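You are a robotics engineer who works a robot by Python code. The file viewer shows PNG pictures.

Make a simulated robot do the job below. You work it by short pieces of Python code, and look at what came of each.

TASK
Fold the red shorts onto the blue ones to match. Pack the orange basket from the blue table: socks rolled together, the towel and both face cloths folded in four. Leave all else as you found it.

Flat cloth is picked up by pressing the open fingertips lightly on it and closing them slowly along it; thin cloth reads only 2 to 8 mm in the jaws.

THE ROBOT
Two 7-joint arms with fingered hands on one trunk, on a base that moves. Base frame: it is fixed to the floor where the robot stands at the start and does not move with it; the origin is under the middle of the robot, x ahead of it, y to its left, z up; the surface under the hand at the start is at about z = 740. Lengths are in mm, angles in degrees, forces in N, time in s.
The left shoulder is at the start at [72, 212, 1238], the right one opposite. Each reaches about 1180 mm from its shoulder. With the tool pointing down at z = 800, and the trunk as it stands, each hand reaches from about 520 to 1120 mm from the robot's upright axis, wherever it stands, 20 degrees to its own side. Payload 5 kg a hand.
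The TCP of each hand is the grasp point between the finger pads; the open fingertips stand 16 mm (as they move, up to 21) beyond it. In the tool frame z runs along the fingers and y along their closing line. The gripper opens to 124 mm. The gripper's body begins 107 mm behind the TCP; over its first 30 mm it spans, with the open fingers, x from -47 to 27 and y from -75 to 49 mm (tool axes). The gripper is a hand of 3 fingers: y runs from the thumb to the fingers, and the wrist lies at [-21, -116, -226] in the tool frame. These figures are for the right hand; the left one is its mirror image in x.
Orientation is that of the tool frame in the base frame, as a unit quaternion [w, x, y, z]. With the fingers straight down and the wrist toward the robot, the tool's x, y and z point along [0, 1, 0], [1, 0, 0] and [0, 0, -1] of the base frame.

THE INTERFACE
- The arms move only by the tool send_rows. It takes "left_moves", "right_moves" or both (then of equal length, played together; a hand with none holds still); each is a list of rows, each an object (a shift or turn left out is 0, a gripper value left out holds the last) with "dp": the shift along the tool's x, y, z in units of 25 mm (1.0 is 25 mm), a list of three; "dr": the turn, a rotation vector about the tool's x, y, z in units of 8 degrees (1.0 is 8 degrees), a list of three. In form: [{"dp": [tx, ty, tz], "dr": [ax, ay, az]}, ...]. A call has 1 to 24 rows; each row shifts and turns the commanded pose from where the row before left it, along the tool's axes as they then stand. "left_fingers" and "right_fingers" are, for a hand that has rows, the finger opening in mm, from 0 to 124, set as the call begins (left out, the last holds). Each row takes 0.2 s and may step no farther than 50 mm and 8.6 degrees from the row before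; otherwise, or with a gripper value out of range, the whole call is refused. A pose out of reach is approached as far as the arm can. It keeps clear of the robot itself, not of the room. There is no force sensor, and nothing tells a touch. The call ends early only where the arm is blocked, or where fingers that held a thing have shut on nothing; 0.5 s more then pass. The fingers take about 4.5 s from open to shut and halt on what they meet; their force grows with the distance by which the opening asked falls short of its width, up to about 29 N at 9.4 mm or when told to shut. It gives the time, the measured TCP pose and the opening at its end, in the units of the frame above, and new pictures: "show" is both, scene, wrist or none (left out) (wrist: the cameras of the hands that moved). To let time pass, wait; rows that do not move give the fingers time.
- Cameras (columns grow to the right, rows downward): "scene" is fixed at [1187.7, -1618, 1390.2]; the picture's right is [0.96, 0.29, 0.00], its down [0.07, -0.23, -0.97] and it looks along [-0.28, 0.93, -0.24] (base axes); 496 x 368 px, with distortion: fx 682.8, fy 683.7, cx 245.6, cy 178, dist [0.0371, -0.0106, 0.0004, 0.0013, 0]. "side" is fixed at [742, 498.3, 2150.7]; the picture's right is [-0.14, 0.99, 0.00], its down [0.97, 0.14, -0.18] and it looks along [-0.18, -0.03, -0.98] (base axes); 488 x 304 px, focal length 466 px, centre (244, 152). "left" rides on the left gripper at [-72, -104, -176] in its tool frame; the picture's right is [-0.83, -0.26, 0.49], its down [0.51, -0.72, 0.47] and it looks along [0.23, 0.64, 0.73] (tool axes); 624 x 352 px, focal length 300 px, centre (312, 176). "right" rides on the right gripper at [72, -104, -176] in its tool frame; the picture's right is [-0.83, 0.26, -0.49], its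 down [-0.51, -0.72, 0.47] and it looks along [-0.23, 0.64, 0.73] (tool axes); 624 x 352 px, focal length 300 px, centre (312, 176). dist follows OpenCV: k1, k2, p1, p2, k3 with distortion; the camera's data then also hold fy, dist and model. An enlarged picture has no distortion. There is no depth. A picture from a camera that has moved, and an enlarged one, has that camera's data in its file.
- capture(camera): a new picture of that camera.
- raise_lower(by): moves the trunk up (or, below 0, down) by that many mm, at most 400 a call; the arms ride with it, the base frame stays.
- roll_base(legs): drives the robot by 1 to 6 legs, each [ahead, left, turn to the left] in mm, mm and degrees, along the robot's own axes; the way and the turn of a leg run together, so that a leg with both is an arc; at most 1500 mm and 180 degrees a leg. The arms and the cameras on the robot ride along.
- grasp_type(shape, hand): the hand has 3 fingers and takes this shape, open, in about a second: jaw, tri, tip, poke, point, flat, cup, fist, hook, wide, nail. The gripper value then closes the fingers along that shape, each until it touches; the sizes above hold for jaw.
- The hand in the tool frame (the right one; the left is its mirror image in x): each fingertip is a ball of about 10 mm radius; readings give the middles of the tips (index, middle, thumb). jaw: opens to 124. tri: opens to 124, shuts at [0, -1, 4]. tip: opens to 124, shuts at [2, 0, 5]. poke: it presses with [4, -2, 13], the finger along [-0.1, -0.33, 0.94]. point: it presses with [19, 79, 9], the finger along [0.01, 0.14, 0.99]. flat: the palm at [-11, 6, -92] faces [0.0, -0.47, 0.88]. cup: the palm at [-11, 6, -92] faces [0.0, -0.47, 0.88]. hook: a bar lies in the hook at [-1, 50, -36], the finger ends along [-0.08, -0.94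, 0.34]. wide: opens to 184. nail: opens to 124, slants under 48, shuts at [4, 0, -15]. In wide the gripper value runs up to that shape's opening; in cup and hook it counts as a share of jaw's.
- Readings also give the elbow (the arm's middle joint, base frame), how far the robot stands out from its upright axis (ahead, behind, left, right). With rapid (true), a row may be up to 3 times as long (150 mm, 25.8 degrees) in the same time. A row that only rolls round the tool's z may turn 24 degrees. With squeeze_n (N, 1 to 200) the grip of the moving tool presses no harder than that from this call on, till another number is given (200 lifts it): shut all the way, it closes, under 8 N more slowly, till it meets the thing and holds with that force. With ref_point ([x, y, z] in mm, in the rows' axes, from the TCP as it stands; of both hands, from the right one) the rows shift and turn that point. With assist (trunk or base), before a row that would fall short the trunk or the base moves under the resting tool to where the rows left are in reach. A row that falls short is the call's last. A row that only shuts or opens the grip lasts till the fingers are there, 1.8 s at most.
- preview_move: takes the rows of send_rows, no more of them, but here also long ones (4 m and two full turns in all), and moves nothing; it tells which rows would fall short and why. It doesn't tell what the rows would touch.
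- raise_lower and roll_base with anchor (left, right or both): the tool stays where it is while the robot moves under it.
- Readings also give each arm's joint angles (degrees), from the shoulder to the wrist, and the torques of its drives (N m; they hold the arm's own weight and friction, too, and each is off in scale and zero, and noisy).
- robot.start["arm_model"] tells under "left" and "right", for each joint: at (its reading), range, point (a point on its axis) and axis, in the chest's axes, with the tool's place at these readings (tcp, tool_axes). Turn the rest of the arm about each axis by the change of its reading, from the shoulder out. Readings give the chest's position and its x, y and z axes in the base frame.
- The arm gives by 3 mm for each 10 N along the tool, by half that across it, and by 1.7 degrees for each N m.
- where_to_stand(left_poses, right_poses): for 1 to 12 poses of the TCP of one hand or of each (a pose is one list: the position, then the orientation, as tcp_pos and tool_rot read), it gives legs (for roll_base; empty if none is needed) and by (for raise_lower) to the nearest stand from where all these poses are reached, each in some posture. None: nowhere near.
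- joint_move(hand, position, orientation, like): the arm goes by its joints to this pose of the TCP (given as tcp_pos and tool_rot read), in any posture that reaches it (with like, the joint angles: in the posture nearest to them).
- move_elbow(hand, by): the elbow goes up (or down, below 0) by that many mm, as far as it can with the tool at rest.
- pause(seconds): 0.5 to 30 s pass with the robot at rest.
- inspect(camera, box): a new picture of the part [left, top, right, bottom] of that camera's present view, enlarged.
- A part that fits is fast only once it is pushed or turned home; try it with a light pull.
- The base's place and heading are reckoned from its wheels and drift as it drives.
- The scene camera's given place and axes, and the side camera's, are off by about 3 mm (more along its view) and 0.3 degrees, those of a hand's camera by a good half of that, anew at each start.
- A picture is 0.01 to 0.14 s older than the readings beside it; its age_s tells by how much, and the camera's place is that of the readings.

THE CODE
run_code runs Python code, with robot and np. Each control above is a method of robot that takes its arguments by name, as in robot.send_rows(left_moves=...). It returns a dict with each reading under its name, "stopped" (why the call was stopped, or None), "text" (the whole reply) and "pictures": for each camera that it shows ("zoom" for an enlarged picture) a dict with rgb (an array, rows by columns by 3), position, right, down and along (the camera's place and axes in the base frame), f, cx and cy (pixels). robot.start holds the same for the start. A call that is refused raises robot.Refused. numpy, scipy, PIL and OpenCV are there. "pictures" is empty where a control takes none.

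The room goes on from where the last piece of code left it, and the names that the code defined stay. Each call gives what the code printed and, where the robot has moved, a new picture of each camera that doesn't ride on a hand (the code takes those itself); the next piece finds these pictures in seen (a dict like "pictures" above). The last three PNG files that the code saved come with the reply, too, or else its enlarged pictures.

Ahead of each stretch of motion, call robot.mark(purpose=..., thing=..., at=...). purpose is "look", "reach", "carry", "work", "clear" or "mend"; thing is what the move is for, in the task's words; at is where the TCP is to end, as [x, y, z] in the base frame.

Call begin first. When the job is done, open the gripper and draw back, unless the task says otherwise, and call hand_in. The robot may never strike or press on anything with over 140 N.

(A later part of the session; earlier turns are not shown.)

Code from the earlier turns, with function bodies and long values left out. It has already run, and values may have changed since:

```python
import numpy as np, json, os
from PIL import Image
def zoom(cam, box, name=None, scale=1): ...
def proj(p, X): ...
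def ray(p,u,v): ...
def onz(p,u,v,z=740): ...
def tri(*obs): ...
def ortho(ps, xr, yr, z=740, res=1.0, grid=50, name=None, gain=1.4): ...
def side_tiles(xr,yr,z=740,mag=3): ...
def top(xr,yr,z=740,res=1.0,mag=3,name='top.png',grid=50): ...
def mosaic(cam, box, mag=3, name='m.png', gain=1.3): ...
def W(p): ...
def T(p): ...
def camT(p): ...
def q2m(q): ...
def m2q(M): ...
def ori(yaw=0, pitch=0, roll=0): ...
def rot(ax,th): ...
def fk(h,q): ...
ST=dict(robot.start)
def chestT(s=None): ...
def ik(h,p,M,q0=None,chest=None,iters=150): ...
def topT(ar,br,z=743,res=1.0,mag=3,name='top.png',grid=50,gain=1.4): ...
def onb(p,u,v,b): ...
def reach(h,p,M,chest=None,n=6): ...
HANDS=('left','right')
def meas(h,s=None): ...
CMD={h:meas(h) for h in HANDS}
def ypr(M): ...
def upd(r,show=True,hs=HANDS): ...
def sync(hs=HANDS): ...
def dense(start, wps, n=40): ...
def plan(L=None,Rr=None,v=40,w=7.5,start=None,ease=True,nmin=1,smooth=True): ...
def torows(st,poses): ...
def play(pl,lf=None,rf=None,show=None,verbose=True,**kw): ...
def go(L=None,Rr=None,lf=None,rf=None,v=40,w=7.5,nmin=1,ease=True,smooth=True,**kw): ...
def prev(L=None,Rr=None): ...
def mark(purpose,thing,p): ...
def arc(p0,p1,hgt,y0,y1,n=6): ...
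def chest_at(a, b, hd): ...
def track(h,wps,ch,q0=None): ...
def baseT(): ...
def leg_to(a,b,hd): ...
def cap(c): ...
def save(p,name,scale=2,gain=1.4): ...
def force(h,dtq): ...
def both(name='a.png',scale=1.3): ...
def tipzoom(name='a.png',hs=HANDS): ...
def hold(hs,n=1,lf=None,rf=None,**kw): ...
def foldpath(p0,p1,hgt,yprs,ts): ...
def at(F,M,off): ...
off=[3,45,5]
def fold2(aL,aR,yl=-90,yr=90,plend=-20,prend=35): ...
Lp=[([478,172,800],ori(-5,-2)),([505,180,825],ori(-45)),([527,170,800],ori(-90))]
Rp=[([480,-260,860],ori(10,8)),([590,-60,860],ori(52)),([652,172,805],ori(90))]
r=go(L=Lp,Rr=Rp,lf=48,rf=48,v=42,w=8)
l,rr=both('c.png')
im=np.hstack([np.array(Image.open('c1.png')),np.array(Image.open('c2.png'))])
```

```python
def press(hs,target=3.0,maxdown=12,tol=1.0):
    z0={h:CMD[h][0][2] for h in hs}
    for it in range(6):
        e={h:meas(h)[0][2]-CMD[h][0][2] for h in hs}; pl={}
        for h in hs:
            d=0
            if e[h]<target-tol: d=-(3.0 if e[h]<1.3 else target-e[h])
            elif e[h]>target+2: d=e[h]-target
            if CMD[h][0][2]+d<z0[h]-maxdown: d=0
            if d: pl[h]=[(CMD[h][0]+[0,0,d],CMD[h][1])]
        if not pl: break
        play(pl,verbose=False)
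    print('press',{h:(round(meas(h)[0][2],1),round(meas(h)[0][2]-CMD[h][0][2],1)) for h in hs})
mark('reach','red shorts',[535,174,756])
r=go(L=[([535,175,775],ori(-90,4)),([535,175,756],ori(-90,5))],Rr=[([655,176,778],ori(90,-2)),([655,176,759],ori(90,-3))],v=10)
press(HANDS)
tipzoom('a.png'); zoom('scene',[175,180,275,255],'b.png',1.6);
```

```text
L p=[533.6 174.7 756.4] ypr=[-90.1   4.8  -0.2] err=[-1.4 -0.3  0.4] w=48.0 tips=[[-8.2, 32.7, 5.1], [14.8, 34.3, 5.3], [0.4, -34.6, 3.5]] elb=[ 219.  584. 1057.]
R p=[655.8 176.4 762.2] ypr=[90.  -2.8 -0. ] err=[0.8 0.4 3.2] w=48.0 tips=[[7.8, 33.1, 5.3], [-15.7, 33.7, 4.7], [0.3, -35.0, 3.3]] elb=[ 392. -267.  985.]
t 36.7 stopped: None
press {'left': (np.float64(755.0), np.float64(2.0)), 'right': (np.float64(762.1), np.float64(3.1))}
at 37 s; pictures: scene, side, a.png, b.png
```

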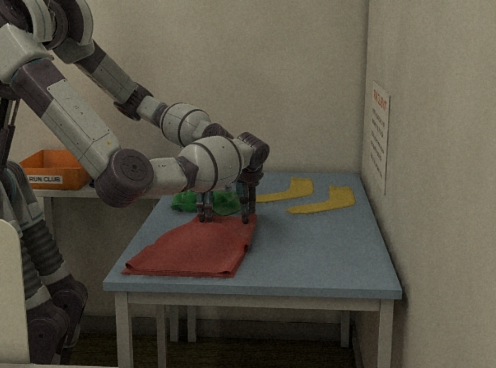

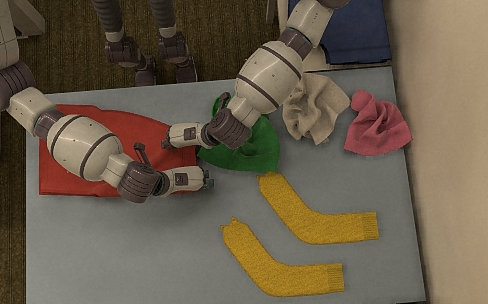

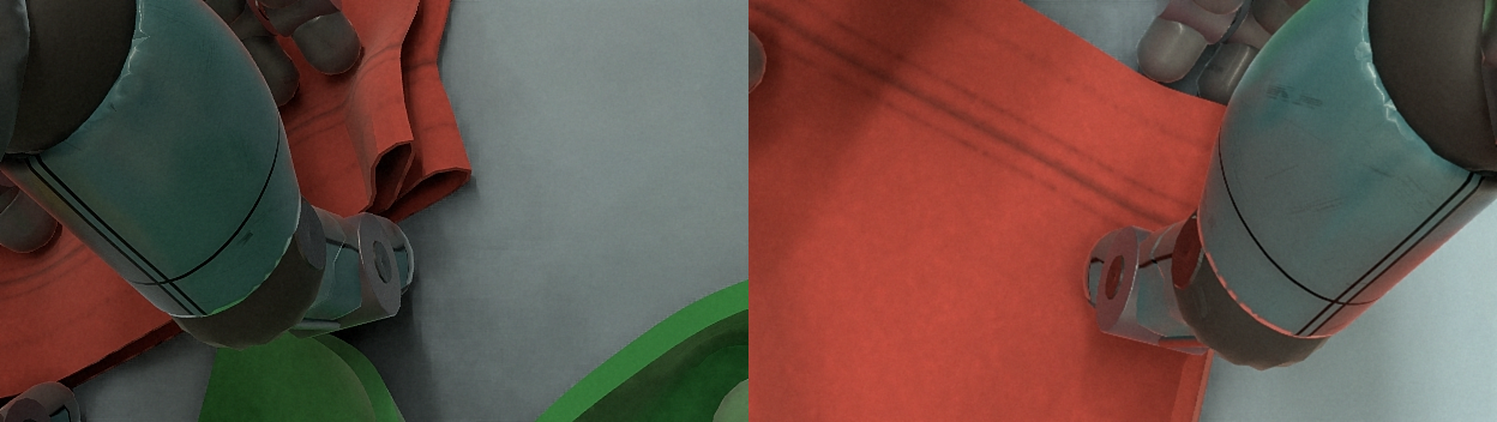

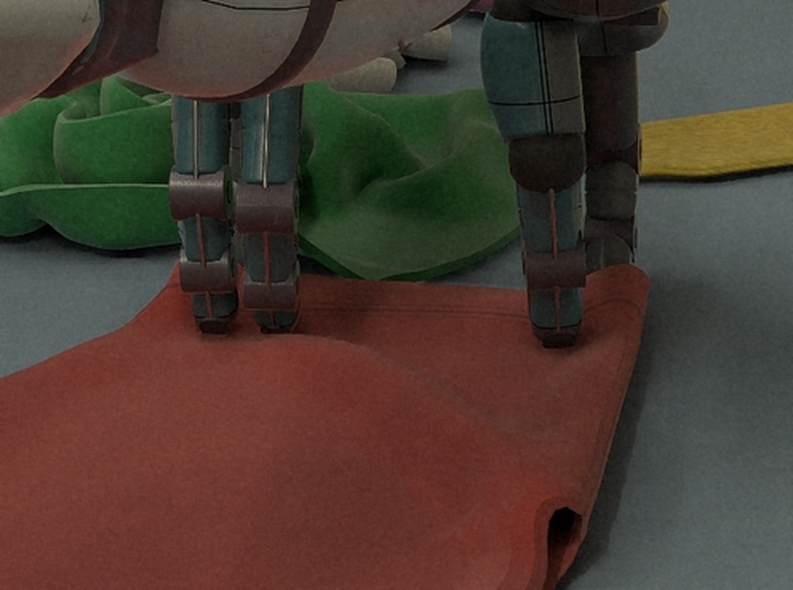

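```python
mark('work','red shorts',[535,175,752])
r=go(L=[(CMD['left'][0]+[0,0,-1.5],None)],Rr=[(CMD['right'][0]+[0,0,-0.5],None)],lf=0,rf=0,nmin=8,ease=False)
r=hold(HANDS,1,lf=0,rf=0)
tipzoom('a.png'); zoom('scene',[175,180,275,255],'b.png',1.6); ps,raw=topT((330,720),(-350,250),752,0.7,name='c.png',mag=3)
```

```text
L p=[534.8 173.8 755.1] ypr=[-90.2   5.2   0.1] err=[-0.2 -1.2  3.6] w=0.0 tips=[[-8.7, 2.6, 4.6], [16.3, 4.8, 3.1], [2.1, -15.1, 3.3]] elb=[ 219.  583. 1056.]
R p=[654.7 176.  762.4] ypr=[90.  -3.2 -0.1] err=[-0.3  0.   3.9] w=0.0 tips=[[8.3, 0.9, 4.7], [-16.4, 0.7, 3.5], [0.0, -20.1, 2.4]] elb=[ 392. -267.  986.]
t 41.8 stopped: None
L p=[534.8 173.8 755.2] ypr=[-90.2   5.2   0.1] err=[-0.2 -1.2  3.7] w=0.0 tips=[[-8.7, 2.6, 4.6], [16.3, 4.8, 3.1], [2.1, -15.1, 3.3]] elb=[ 219.  583. 1056.]
R p=[654.7 176.  762.2] ypr=[90.  -3.2 -0.1] err=[-0.3  0.   3.7] w=0.0 tips=[[8.3, 0.9, 4.7], [-16.4, 0.7, 3.5], [0.0, -20.1, 2.4]] elb=[ 392. -267.  986.]
t 42.1 stopped: None
at 42 s; pictures: scene, side, a.png, b.png, c.png
```

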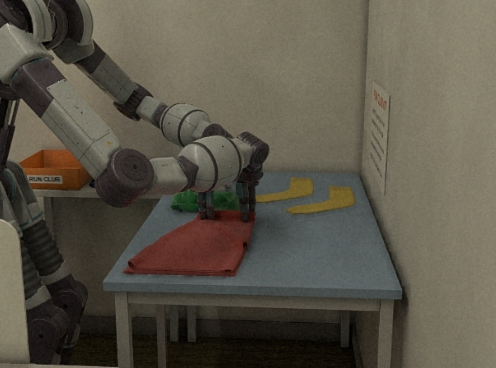

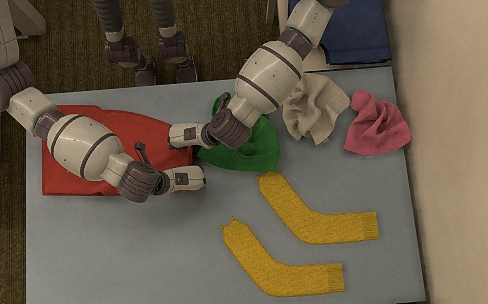

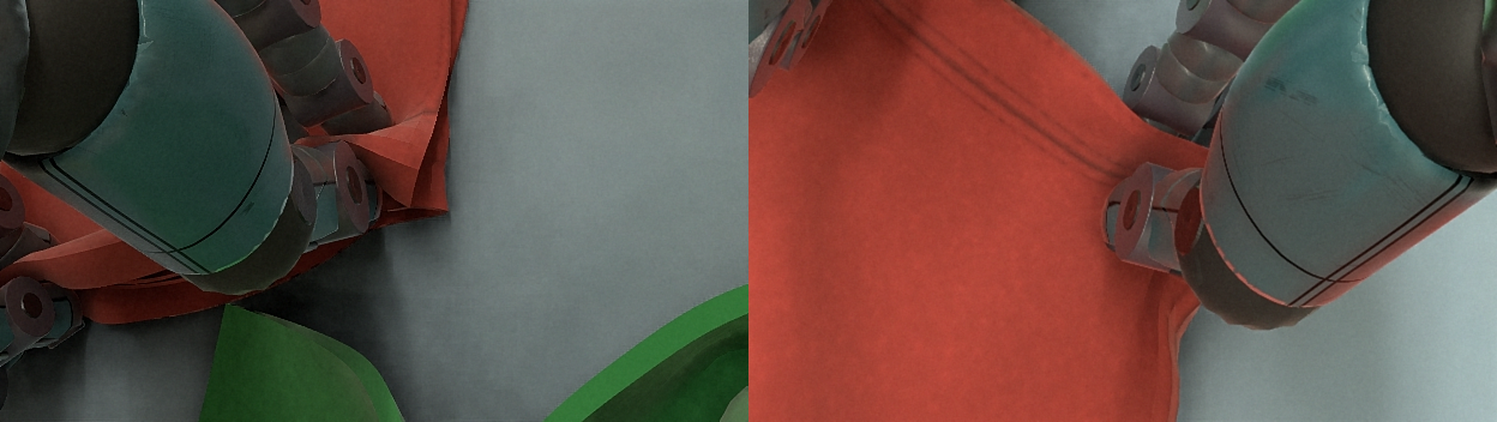

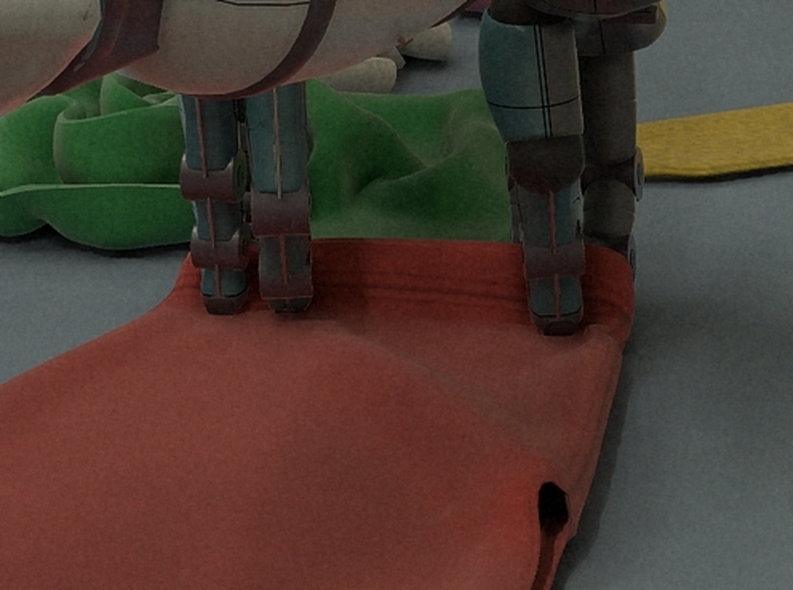

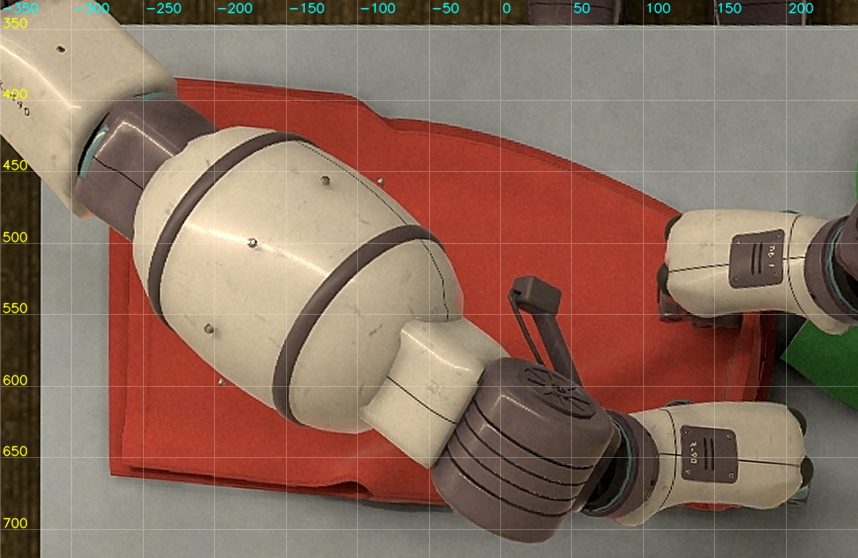

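```python
aL,aR=535,655
bs=[170,160,135,70,-45,-140,-210,-252,-270]; zs=[772,800,850,925,962,930,868,815,792]
kk=np.array([0,0,0,0,0,.25,.6,.9,1])
F2L=[([aL,b,z],ori(-90,p)) for b,z,p in zip(bs,zs,np.array([5,7,9,6,0,-5,-12,-18,-20]))]
F2R=[([aR,b+1,z+6],ori(90,p)) for b,z,p in zip(bs,zs,np.array([-3,-5,-7,-4,0,9,21,32,36]))]
mark('work','red shorts',F2R[-1][0])
r=go(L=F2L[:3],Rr=F2R[:3],v=22)
tipzoom('a.png'); zoom('scene',[150,150,290,255],'b.png',1.6); both('c.png');
```

```text
L p=[535.1 134.7 850.5] ypr=[-90.1   8.8  -0.2] err=[ 0.1 -0.3  0.5] w=0.0 tips=[[-8.7, 2.6, 4.6], [16.3, 4.8, 3.1], [3.0, -14.3, 3.2]] elb=[ 235.  587. 1070.]
R p=[655.5 136.3 856.2] ypr=[89.8 -6.9 -0.1] err=[0.5 0.3 0.2] w=0.0 tips=[[8.3, 0.9, 4.7], [-16.4, 0.7, 3.5], [0.0, -20.1, 2.4]] elb=[ 415. -301. 1016.]
t 43.8 stopped: None
at 44 s; pictures: scene, side, a.png, b.png, c.png
```

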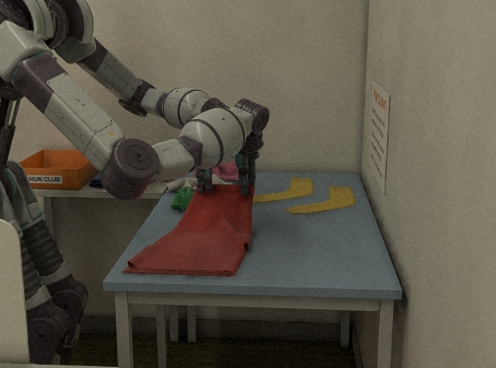

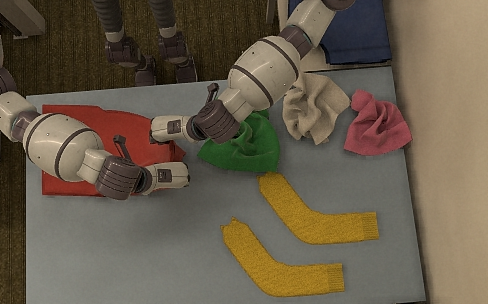

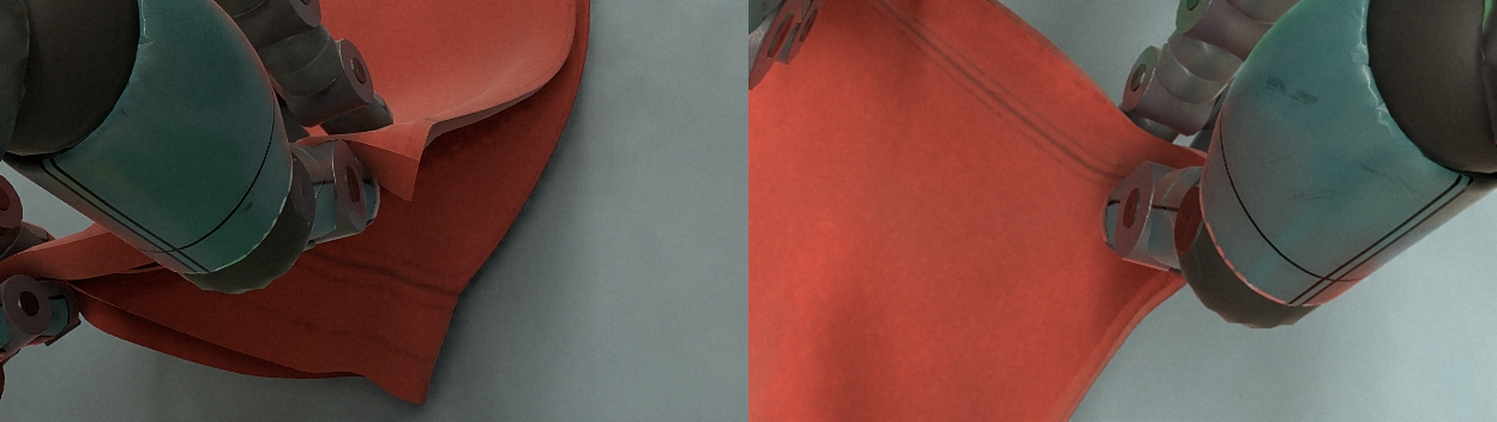

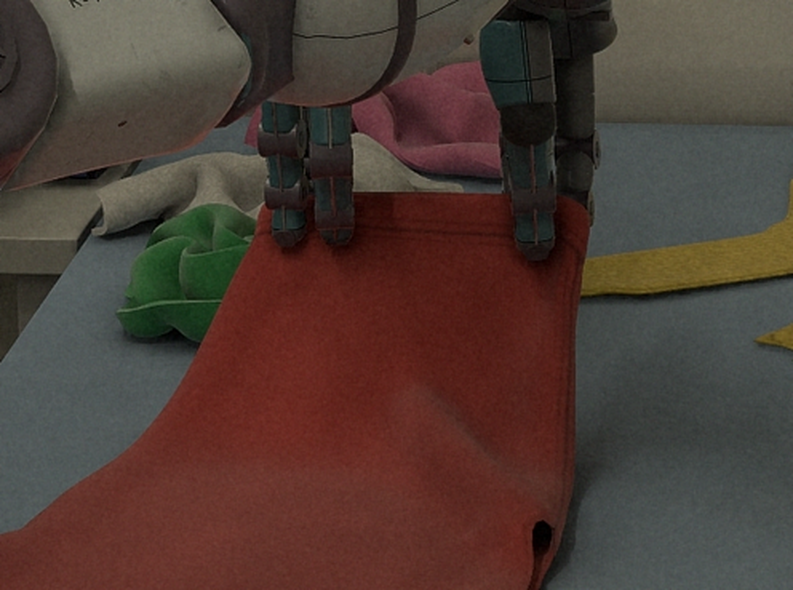

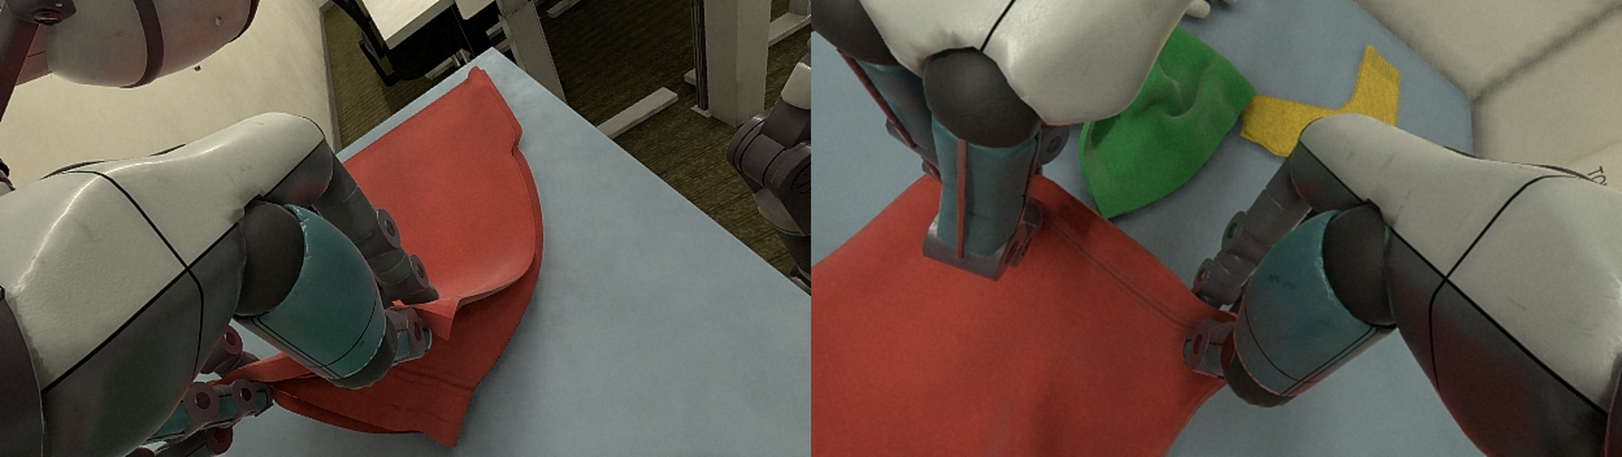

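```python
mark('mend','red shorts',[540,195,835])
r=go(L=[([535,146,842],ori(-90,14)),([538,175,838],ori(-90,24)),([542,200,838],ori(-90,32))],lf=76,v=10,w=4,nmin=9)
l=cap('left'); save(l,'a.png',2,1.5); sd=camT(zoom('side',[120,100,240,175],'b.png',2)); sc=camT(zoom('scene',[165,160,285,250],'c.png',2)); rr=cap('right')
```

```text
L p=[542.  199.9 838.3] ypr=[-90.2  31.8   0.2] err=[-0.  -0.1  0.3] w=76.0 tips=[[-8.5, 48.5, 5.4], [14.8, 47.4, 4.1], [-0.3, -48.5, 3.6]] elb=[ 170.  601. 1058.]
t 46.2 stopped: None
at 47 s; pictures: scene, side, a.png, b.png, c.png
```

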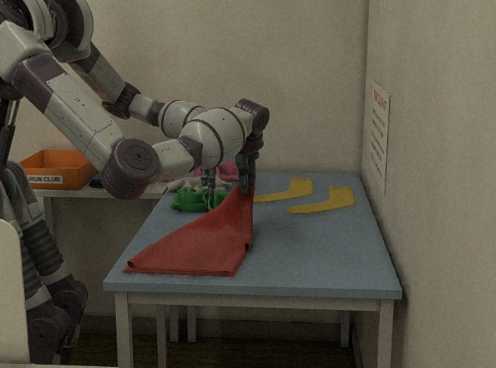

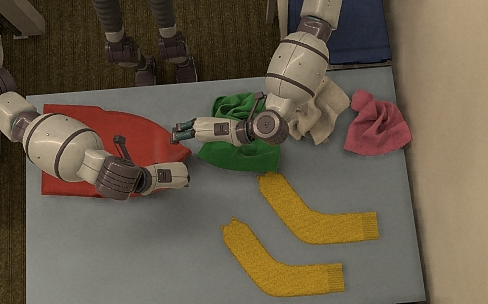

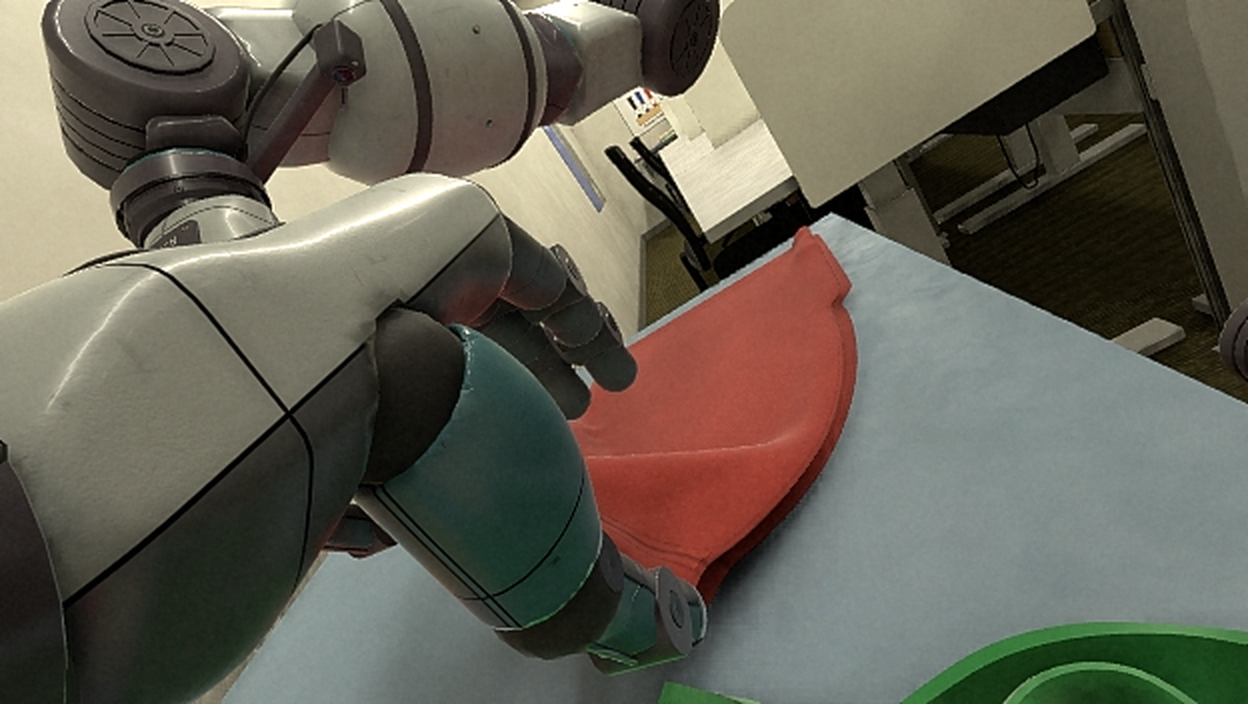

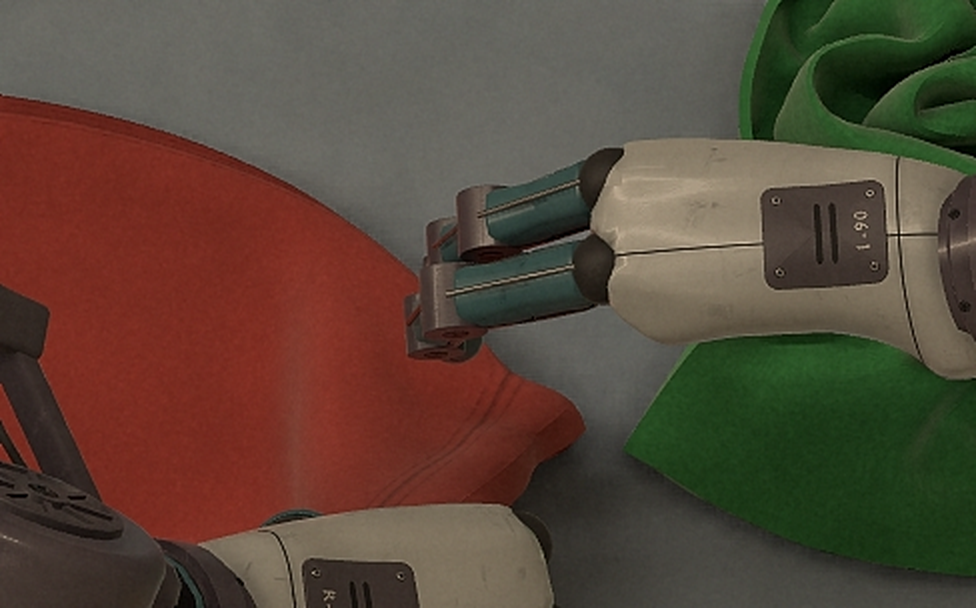

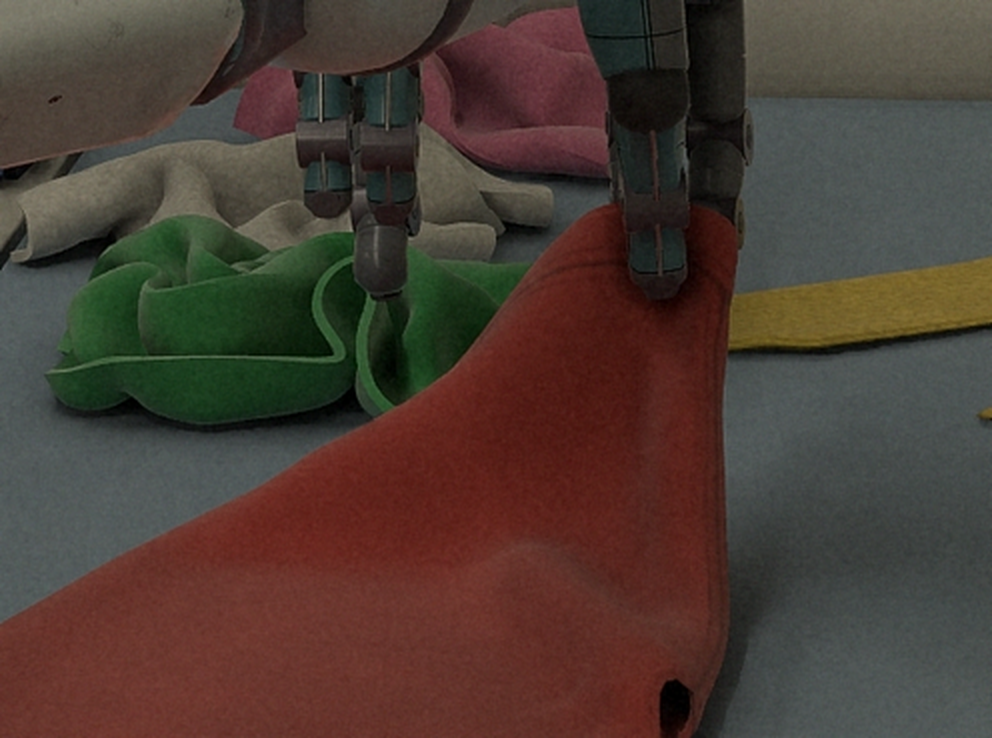

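```python
save(rr,'a.png',2,1.5)
sd=camT(zoom('side',[160,135,220,172],'b.png',2))
def dbl(p,s=2):
    q=dict(p); 
    for k in('f','cx','cy'): q[k]=p[k]*s
    return q
```

```text
at 47 s; pictures: a.png, b.png
```

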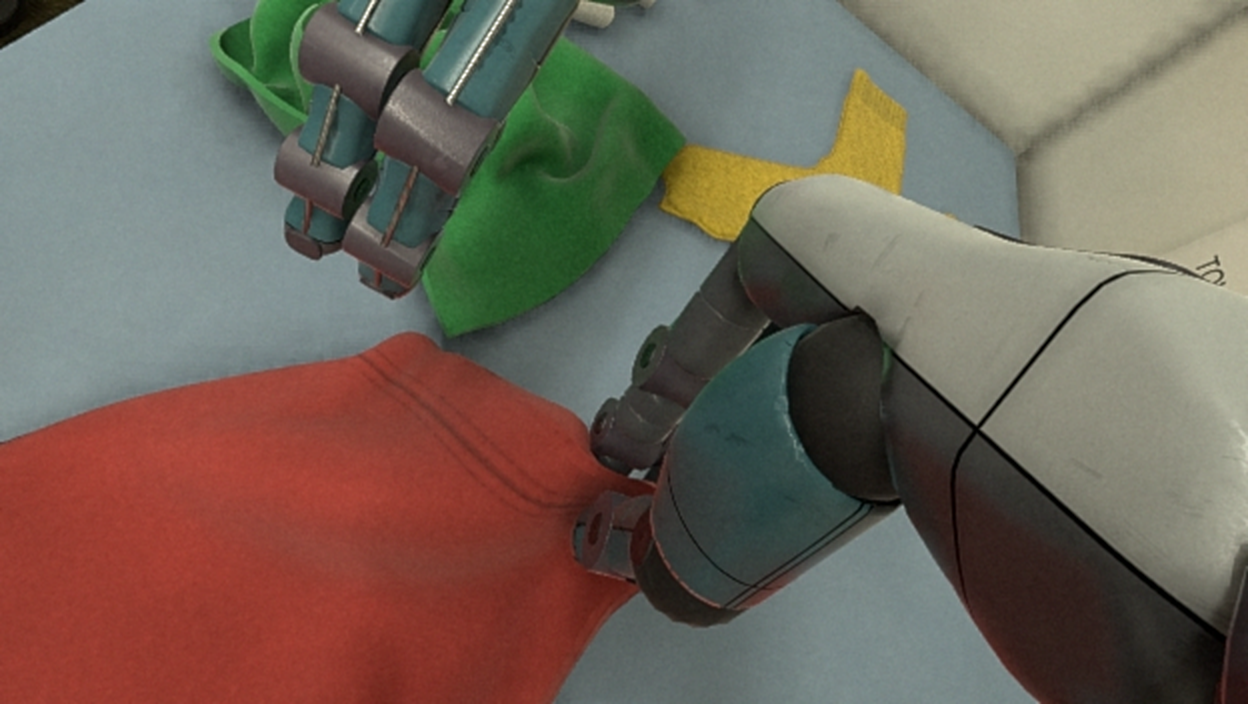

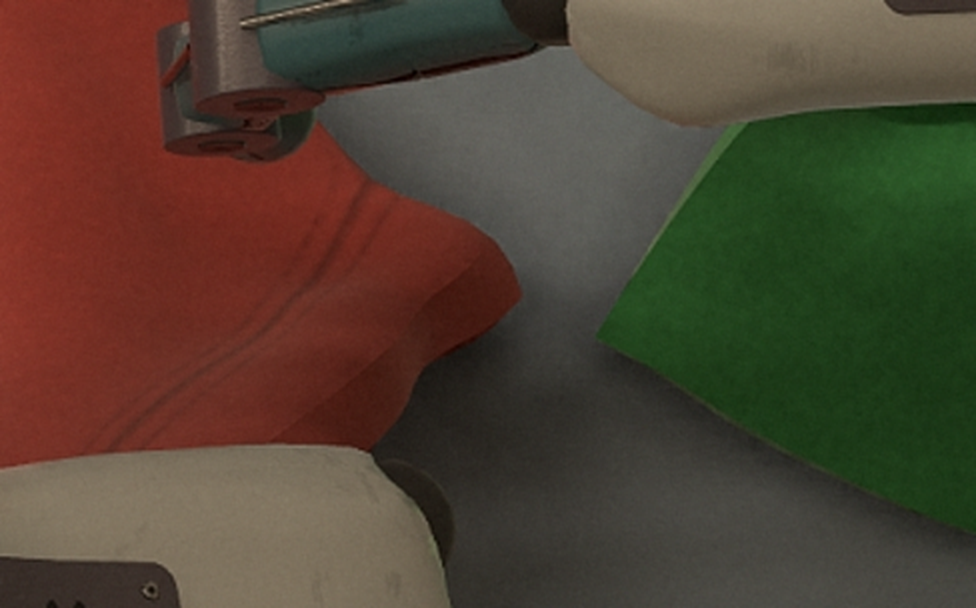

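```python
SOFF=np.array([-4,8,0.])   # told frame minus side-camera frame
def sh(p,o=None):
    q=dict(p); q['position']=np.array(p['position'])+(SOFF if o is None else o); return q
sd2=sh(dbl(sd)); r2=dbl(rr); l2=dbl(l)
print('seam end',tri((sd2,368,178),(r2,360,355)),tri((l2,712,555),(r2,360,355)))
print('apex',tri((sd2,478,232),(r2,415,333)))
for z in (745,760,775,790): print(z,onz(sd2,522,295,z),onz(sd2,420,372,z),onz(sd2,280,440,z))
print('green corner',tri((sd2,597,338),(r2,447,337)), tri((l2,664,683),(r2,447,337)))
```

```text
seam end (array([545.9, 164.4, 764.1]), [0.8264247230763176, 0.8264247230762417]) (array([545. , 163.6, 764.2]), [1.8036209872746087, 1.8036209872742563])
apex (array([560.3, 184.6, 771.3]), [1.84370749064112, 1.8437074906411235])
745 [566.  189.7 745. ] [579.  169.7 745. ] [589.7 142.7 745. ]
760 [568.8 191.2 760. ] [581.7 171.3 760. ] [592.3 144.6 760. ]
775 [571.6 192.7 775. ] [584.4 173.  775. ] [594.8 146.6 775. ]
790 [574.5 194.1 790. ] [587.1 174.7 790. ] [597.4 148.6 790. ]
green corner (array([575.2, 203.4, 745.9]), [0.3404414543664586, 0.3404414543663253]) (array([576.8, 202.2, 750.3]), [1.9866220608056637, 1.9866220608056824])
at 47 s; pictures: none, as the robot has not moved
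```

```python
def handcam(h,p,M):
    s=-1 if h=='left' else 1
    return dict(position=np.array(p)+M@np.array([72*s,-104,-176.]),right=M@np.array([-.83,.26*s,-.49*s]),down=M@np.array([-.51*s,-.72,.47]),along=M@np.array([-.23*s,.64,.73]),f=300.,cx=312.,cy=176.)
c=handcam('left',[535.1,134.7,850.5],ori(-90.1,8.8))
for name,(u,v) in dict(corner=(457,446),seam=(470,388),e1=(425,432),e2=(380,432),e3=(330,425),e4=(290,410),pinch=(275,395)).items():
    print(name,[onz(c,u/1.3,v/1.3,z) for z in (745,765,790,820,845)])
```

```text
corner [array([568.5, 169.6, 745. ]), array([560.5, 176.8, 765. ]), array([550.5, 185.8, 790. ]), array([538.5, 196.6, 820. ]), array([528.6, 205.6, 845. ])]
seam [array([547.1, 138. , 745. ]), array([540.8, 147.6, 765. ]), array([532.8, 159.6, 790. ]), array([523.3, 174. , 820. ]), array([515.3, 186. , 845. ])]
e1 [array([589.3, 152.7, 745. ]), array([579.8, 161.2, 765. ]), array([567.8, 171.8, 790. ]), array([553.5, 184.5, 820. ]), array([541.5, 195.1, 845. ])]
e2 [array([626.3, 138.8, 745. ]), array([613.9, 148.4, 765. ]), array([598.5, 160.3, 790. ]), array([579.9, 174.6, 820. ]), array([564.5, 186.5, 845. ])]
e3 [array([673.4, 115.5, 745. ]), array([657.5, 126.8, 765. ]), array([637.6, 140.9, 790. ]), array([613.6, 157.9, 820. ]), array([593.7, 172. , 845. ])]
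e4 [array([718.6,  84.5, 745. ]), array([699.2,  98.2, 765. ]), array([675. , 115.3, 790. ]), array([645.9, 135.8, 820. ]), array([621.7, 152.8, 845. ])]
pinch [array([738.8,  61.5, 745. ]), array([717.9,  76.9, 765. ]), array([691.8,  96.2, 790. ]), array([660.4, 119.3, 820. ]), array([634.3, 138.6, 845. ])]
at 47 s; pictures: none, as the robot has not moved
```

```python
mark('mend','red shorts',[657,160,797])
r=go(L=[([535,208,825],ori(-90,28)),([530,212,815],ori(-90,25))],Rr=[([656,150,825],ori(90,-6)),([658,158,797],ori(90,-5))],lf=60,v=10,w=4)
l=cap('left'); save(l,'a.png',2,1.5); sd=camT(zoom('side',[135,105,235,167],'b.png',1.6)); sc=camT(zoom('scene',[165,175,285,265],'c.png',1.6)); rr=cap('right')
```

```text
L p=[528.9 211.8 814.8] ypr=[-89.9  25.   -0.3] err=[-1.1 -0.2 -0.2] w=58.6 tips=[[-8.4, 39.8, 5.2], [14.8, 39.2, 4.9], [-0.8, -41.3, 3.7]] elb=[ 167.  610. 1070.]
R p=[658.4 157.4 797. ] ypr=[89.8 -4.8 -0. ] err=[ 0.4 -0.6  0. ] w=0.0 tips=[[8.3, 0.9, 4.7], [-16.4, 0.7, 3.5], [0.0, -20.1, 2.4]] elb=[ 401. -282.  996.]
t 48.5 stopped: None
at 49 s; pictures: scene, side, a.png, b.png, c.png
```

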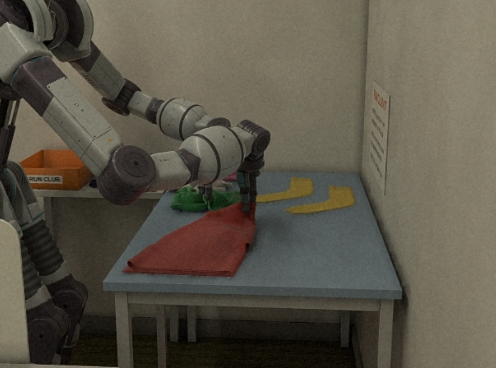

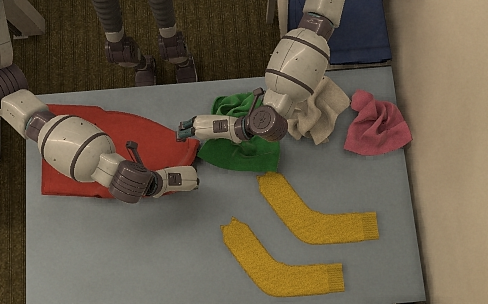

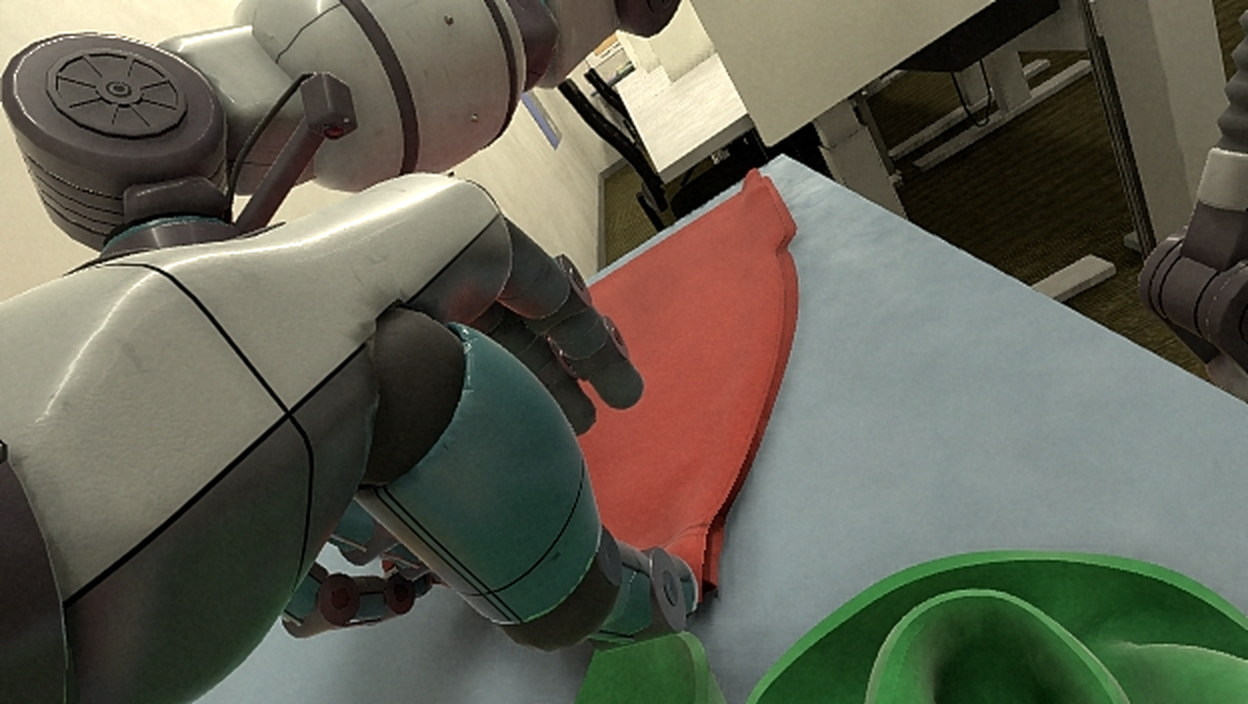

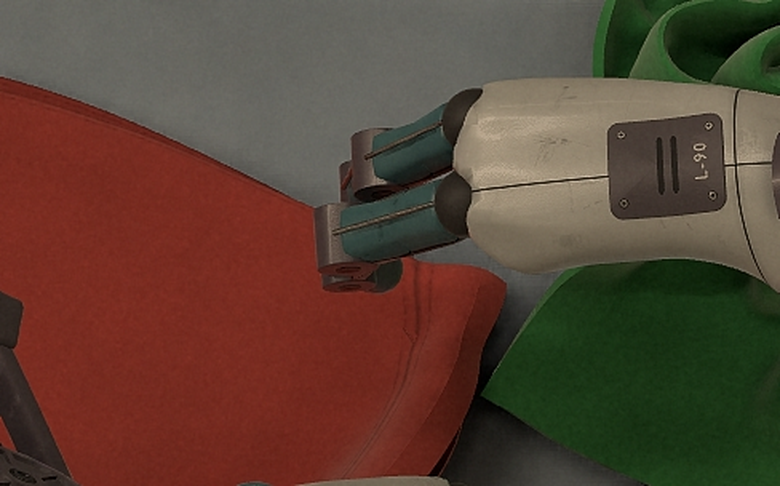

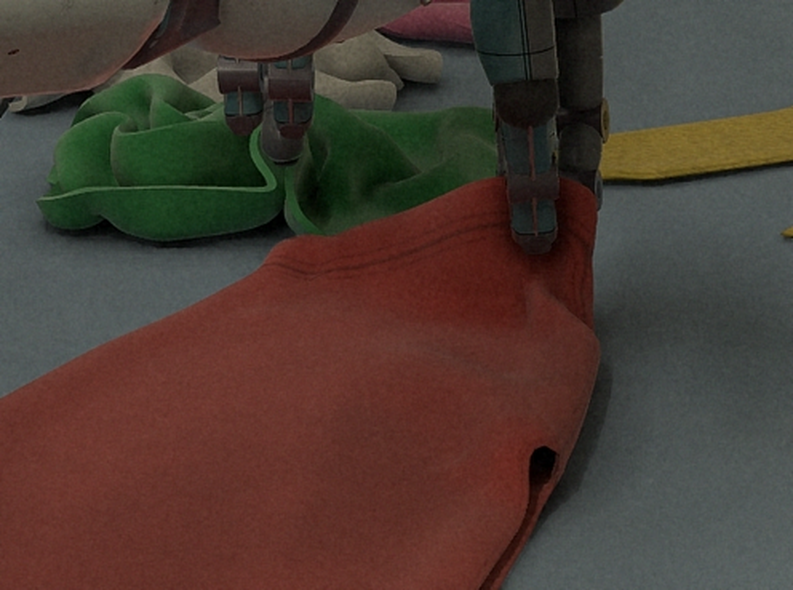

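```python
ZT={'left':738.6,'right':745.3}
def tipsoff(w):  # thumb, fingers (mean) centres in the tool frame
    return np.array([0,-(w/2+11),3.5]),np.array([0,w/2+9.5,5.0])
def scoop_pose(h,xy,yaw,w,dz,zlow,anchor='fingers',roll=0):
    # dz: height of finger tips above thumb tip; zlow: z of the lower tip's underside; xy: place of the anchor ('fingers','thumb','mid')
    t,f=tipsoff(w); d=f[1]-t[1]
    p=np.degrees(np.arcsin(np.clip((dz+1.5)/d,-.7,.7))); M=ori(yaw,p,roll)
    tw,fw=M@t,M@f; a={'fingers':fw,'thumb':tw,'mid':(tw+fw)/2}[anchor]
    return (np.array([xy[0]-a[0],xy[1]-a[1],zlow+10-min(tw[2],fw[2])]),M)
zl=ZT['left']-3
p1=scoop_pose('left',(536,148),-90,52,5,zl)
print(p1[0],ypr(p1[1]))
mark('mend','red shorts',p1[0])
r=go(L=[(p1[0]+[0,2,28],ori(-90,10)),p1],lf=52,v=10,w=4)
l=cap('left'); tipzoom('a.png',('left',)); sc=camT(zoom('scene',[165,175,285,265],'c.png',1.6));
```

```text
[536.  183.8 752.4] [-90.    5.1   0. ]
L p=[535.7 184.1 755.4] ypr=[-89.7   4.8   0. ] err=[-0.3  0.3  3. ] w=51.1 tips=[[-8.1, 35.4, 4.1], [15.1, 35.3, 4.0], [0.1, -34.8, 3.9]] elb=[ 217.  587. 1061.]
t 50.7 stopped: None
at 51 s; pictures: scene, side, a.png, c.png
```

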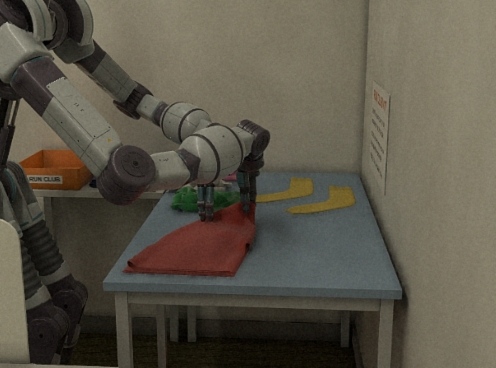

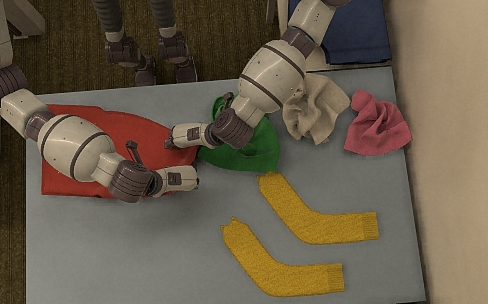

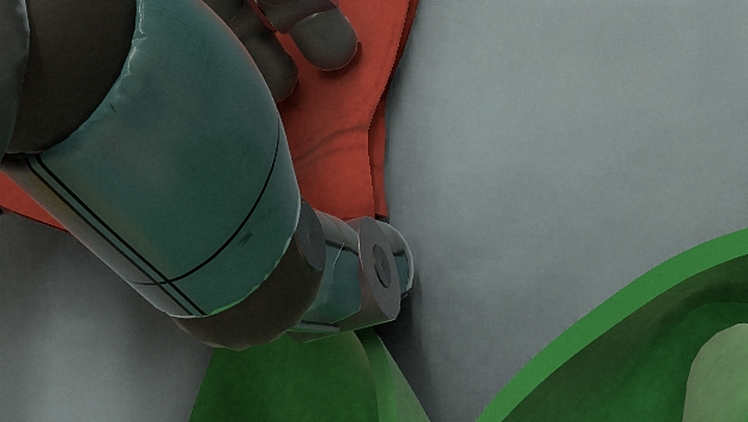

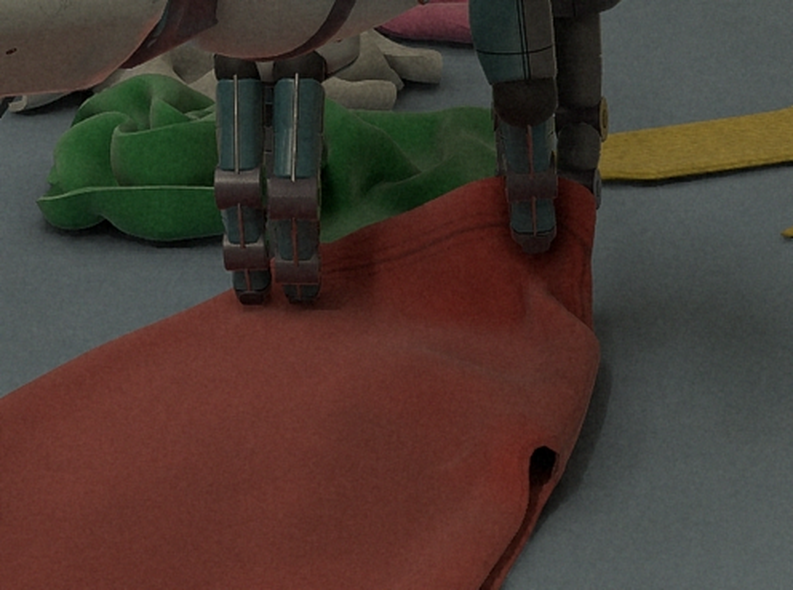

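```python
def scoop_close(specs,w0,rate=27.5,wend=0,**kw):
    # specs: {hand: dict(xy,yaw,dz,zlow,anchor)}
    n=int(np.ceil(w0/rate/0.2))
    pl={h:[scoop_pose(h,s['xy'],s['yaw'],max(0,w0-rate*0.2*(i+1)),s['dz'],s['zlow'],s.get('anchor','fingers'),s.get('roll',0)) for i in range(n)] for h,s in specs.items()}
    return play(pl,lf=wend,rf=wend,**kw)
mark('mend','red shorts',[536,158,752])
r=scoop_close({'left':dict(xy=(536,148),yaw=-90,dz=4.5,zlow=zl)},51)
tipzoom('a.png'); sc=camT(zoom('scene',[165,175,285,265],'c.png',1.6));
```

```text
L p=[536.2 159.4 757.9] ypr=[-89.9  16.4   0.1] err=[0.2 0.8 5.7] w=1.2 tips=[[-7.8, 4.6, 4.4], [14.3, 6.2, 6.3], [-0.9, -20.0, 3.5]] elb=[ 200.  578. 1040.]
t 53.2 stopped: None
at 54 s; pictures: scene, side, a.png, c.png
```

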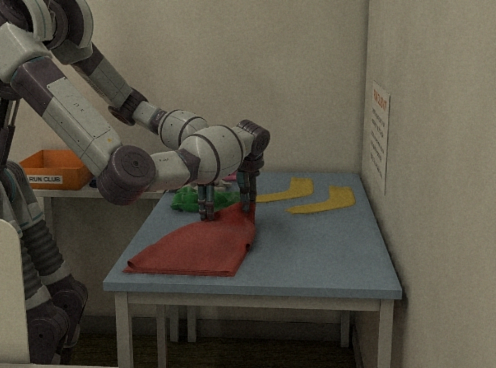

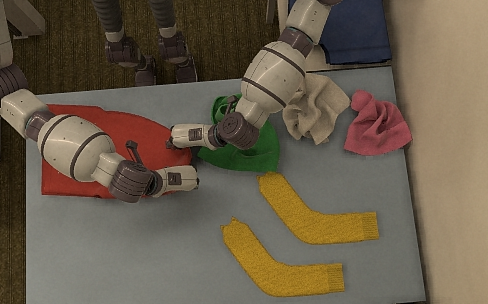

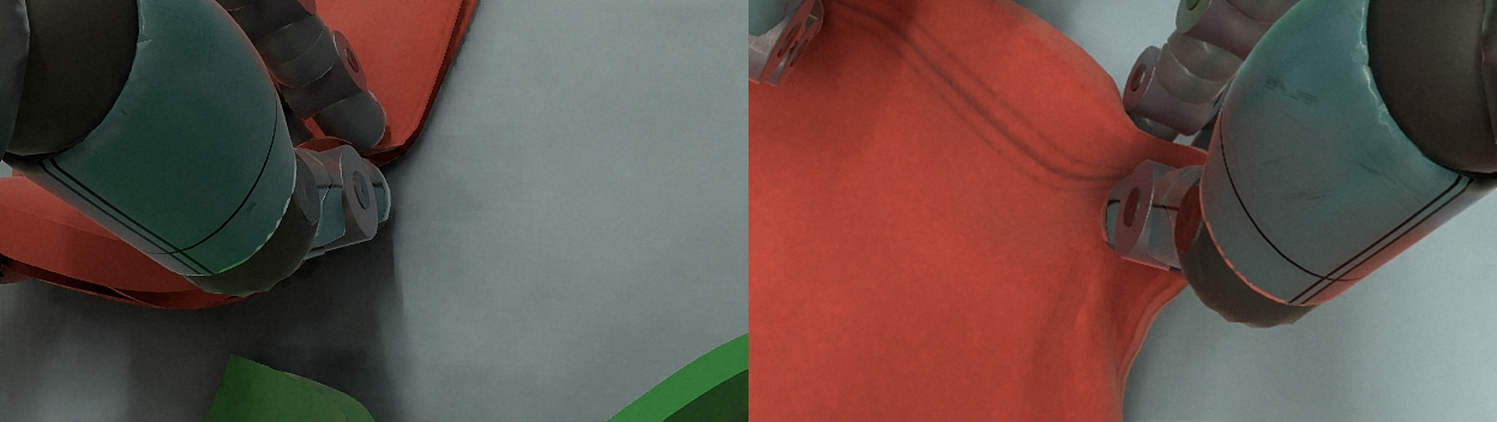

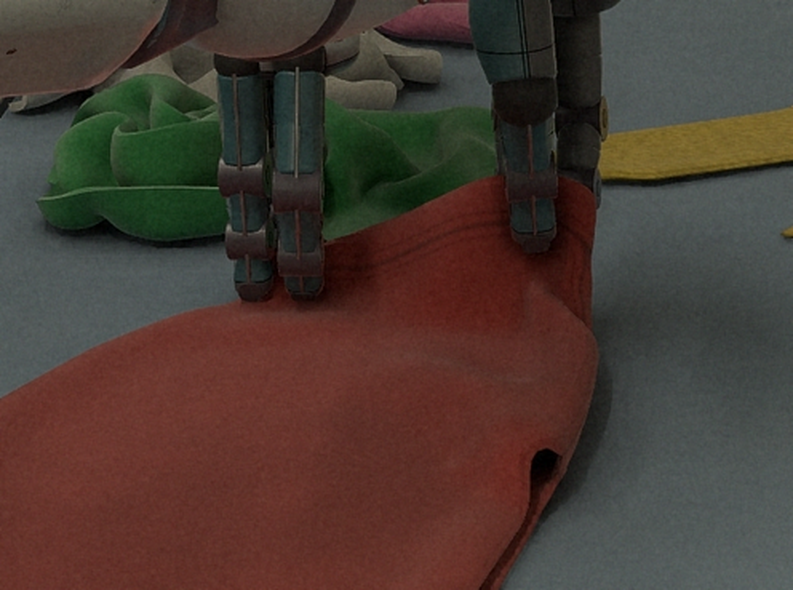

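```python
aL,aR=531,657
mark('work','red shorts',[aR,-265,798])
r=go(L=[([534,150,790],ori(-90,14)),([aL,116,850],ori(-90,10))],Rr=[([658,155,808],ori(90,-5)),([aR,133,856],ori(90,-7))],v=20)
tipzoom('a.png'); zoom('scene',[150,150,290,255],'b.png',1.6); both('c.png');
```

```text
L p=[530.6 115.6 850. ] ypr=[-90.  10.   0.] err=[-0.4 -0.4  0. ] w=0.0 tips=[[-8.7, 2.9, 5.2], [14.5, 4.1, 5.3], [2.4, -16.3, 3.9]] elb=[ 239.  582. 1066.]
R p=[657.3 133.1 855.9] ypr=[90.  -7.1 -0.1] err=[ 0.3  0.1 -0.1] w=0.0 tips=[[8.3, 0.9, 4.7], [-16.4, 0.7, 3.5], [0.0, -20.1, 2.4]] elb=[ 415. -302. 1015.]
t 55.9 stopped: None
at 56 s; pictures: scene, side, a.png, b.png, c.png
```

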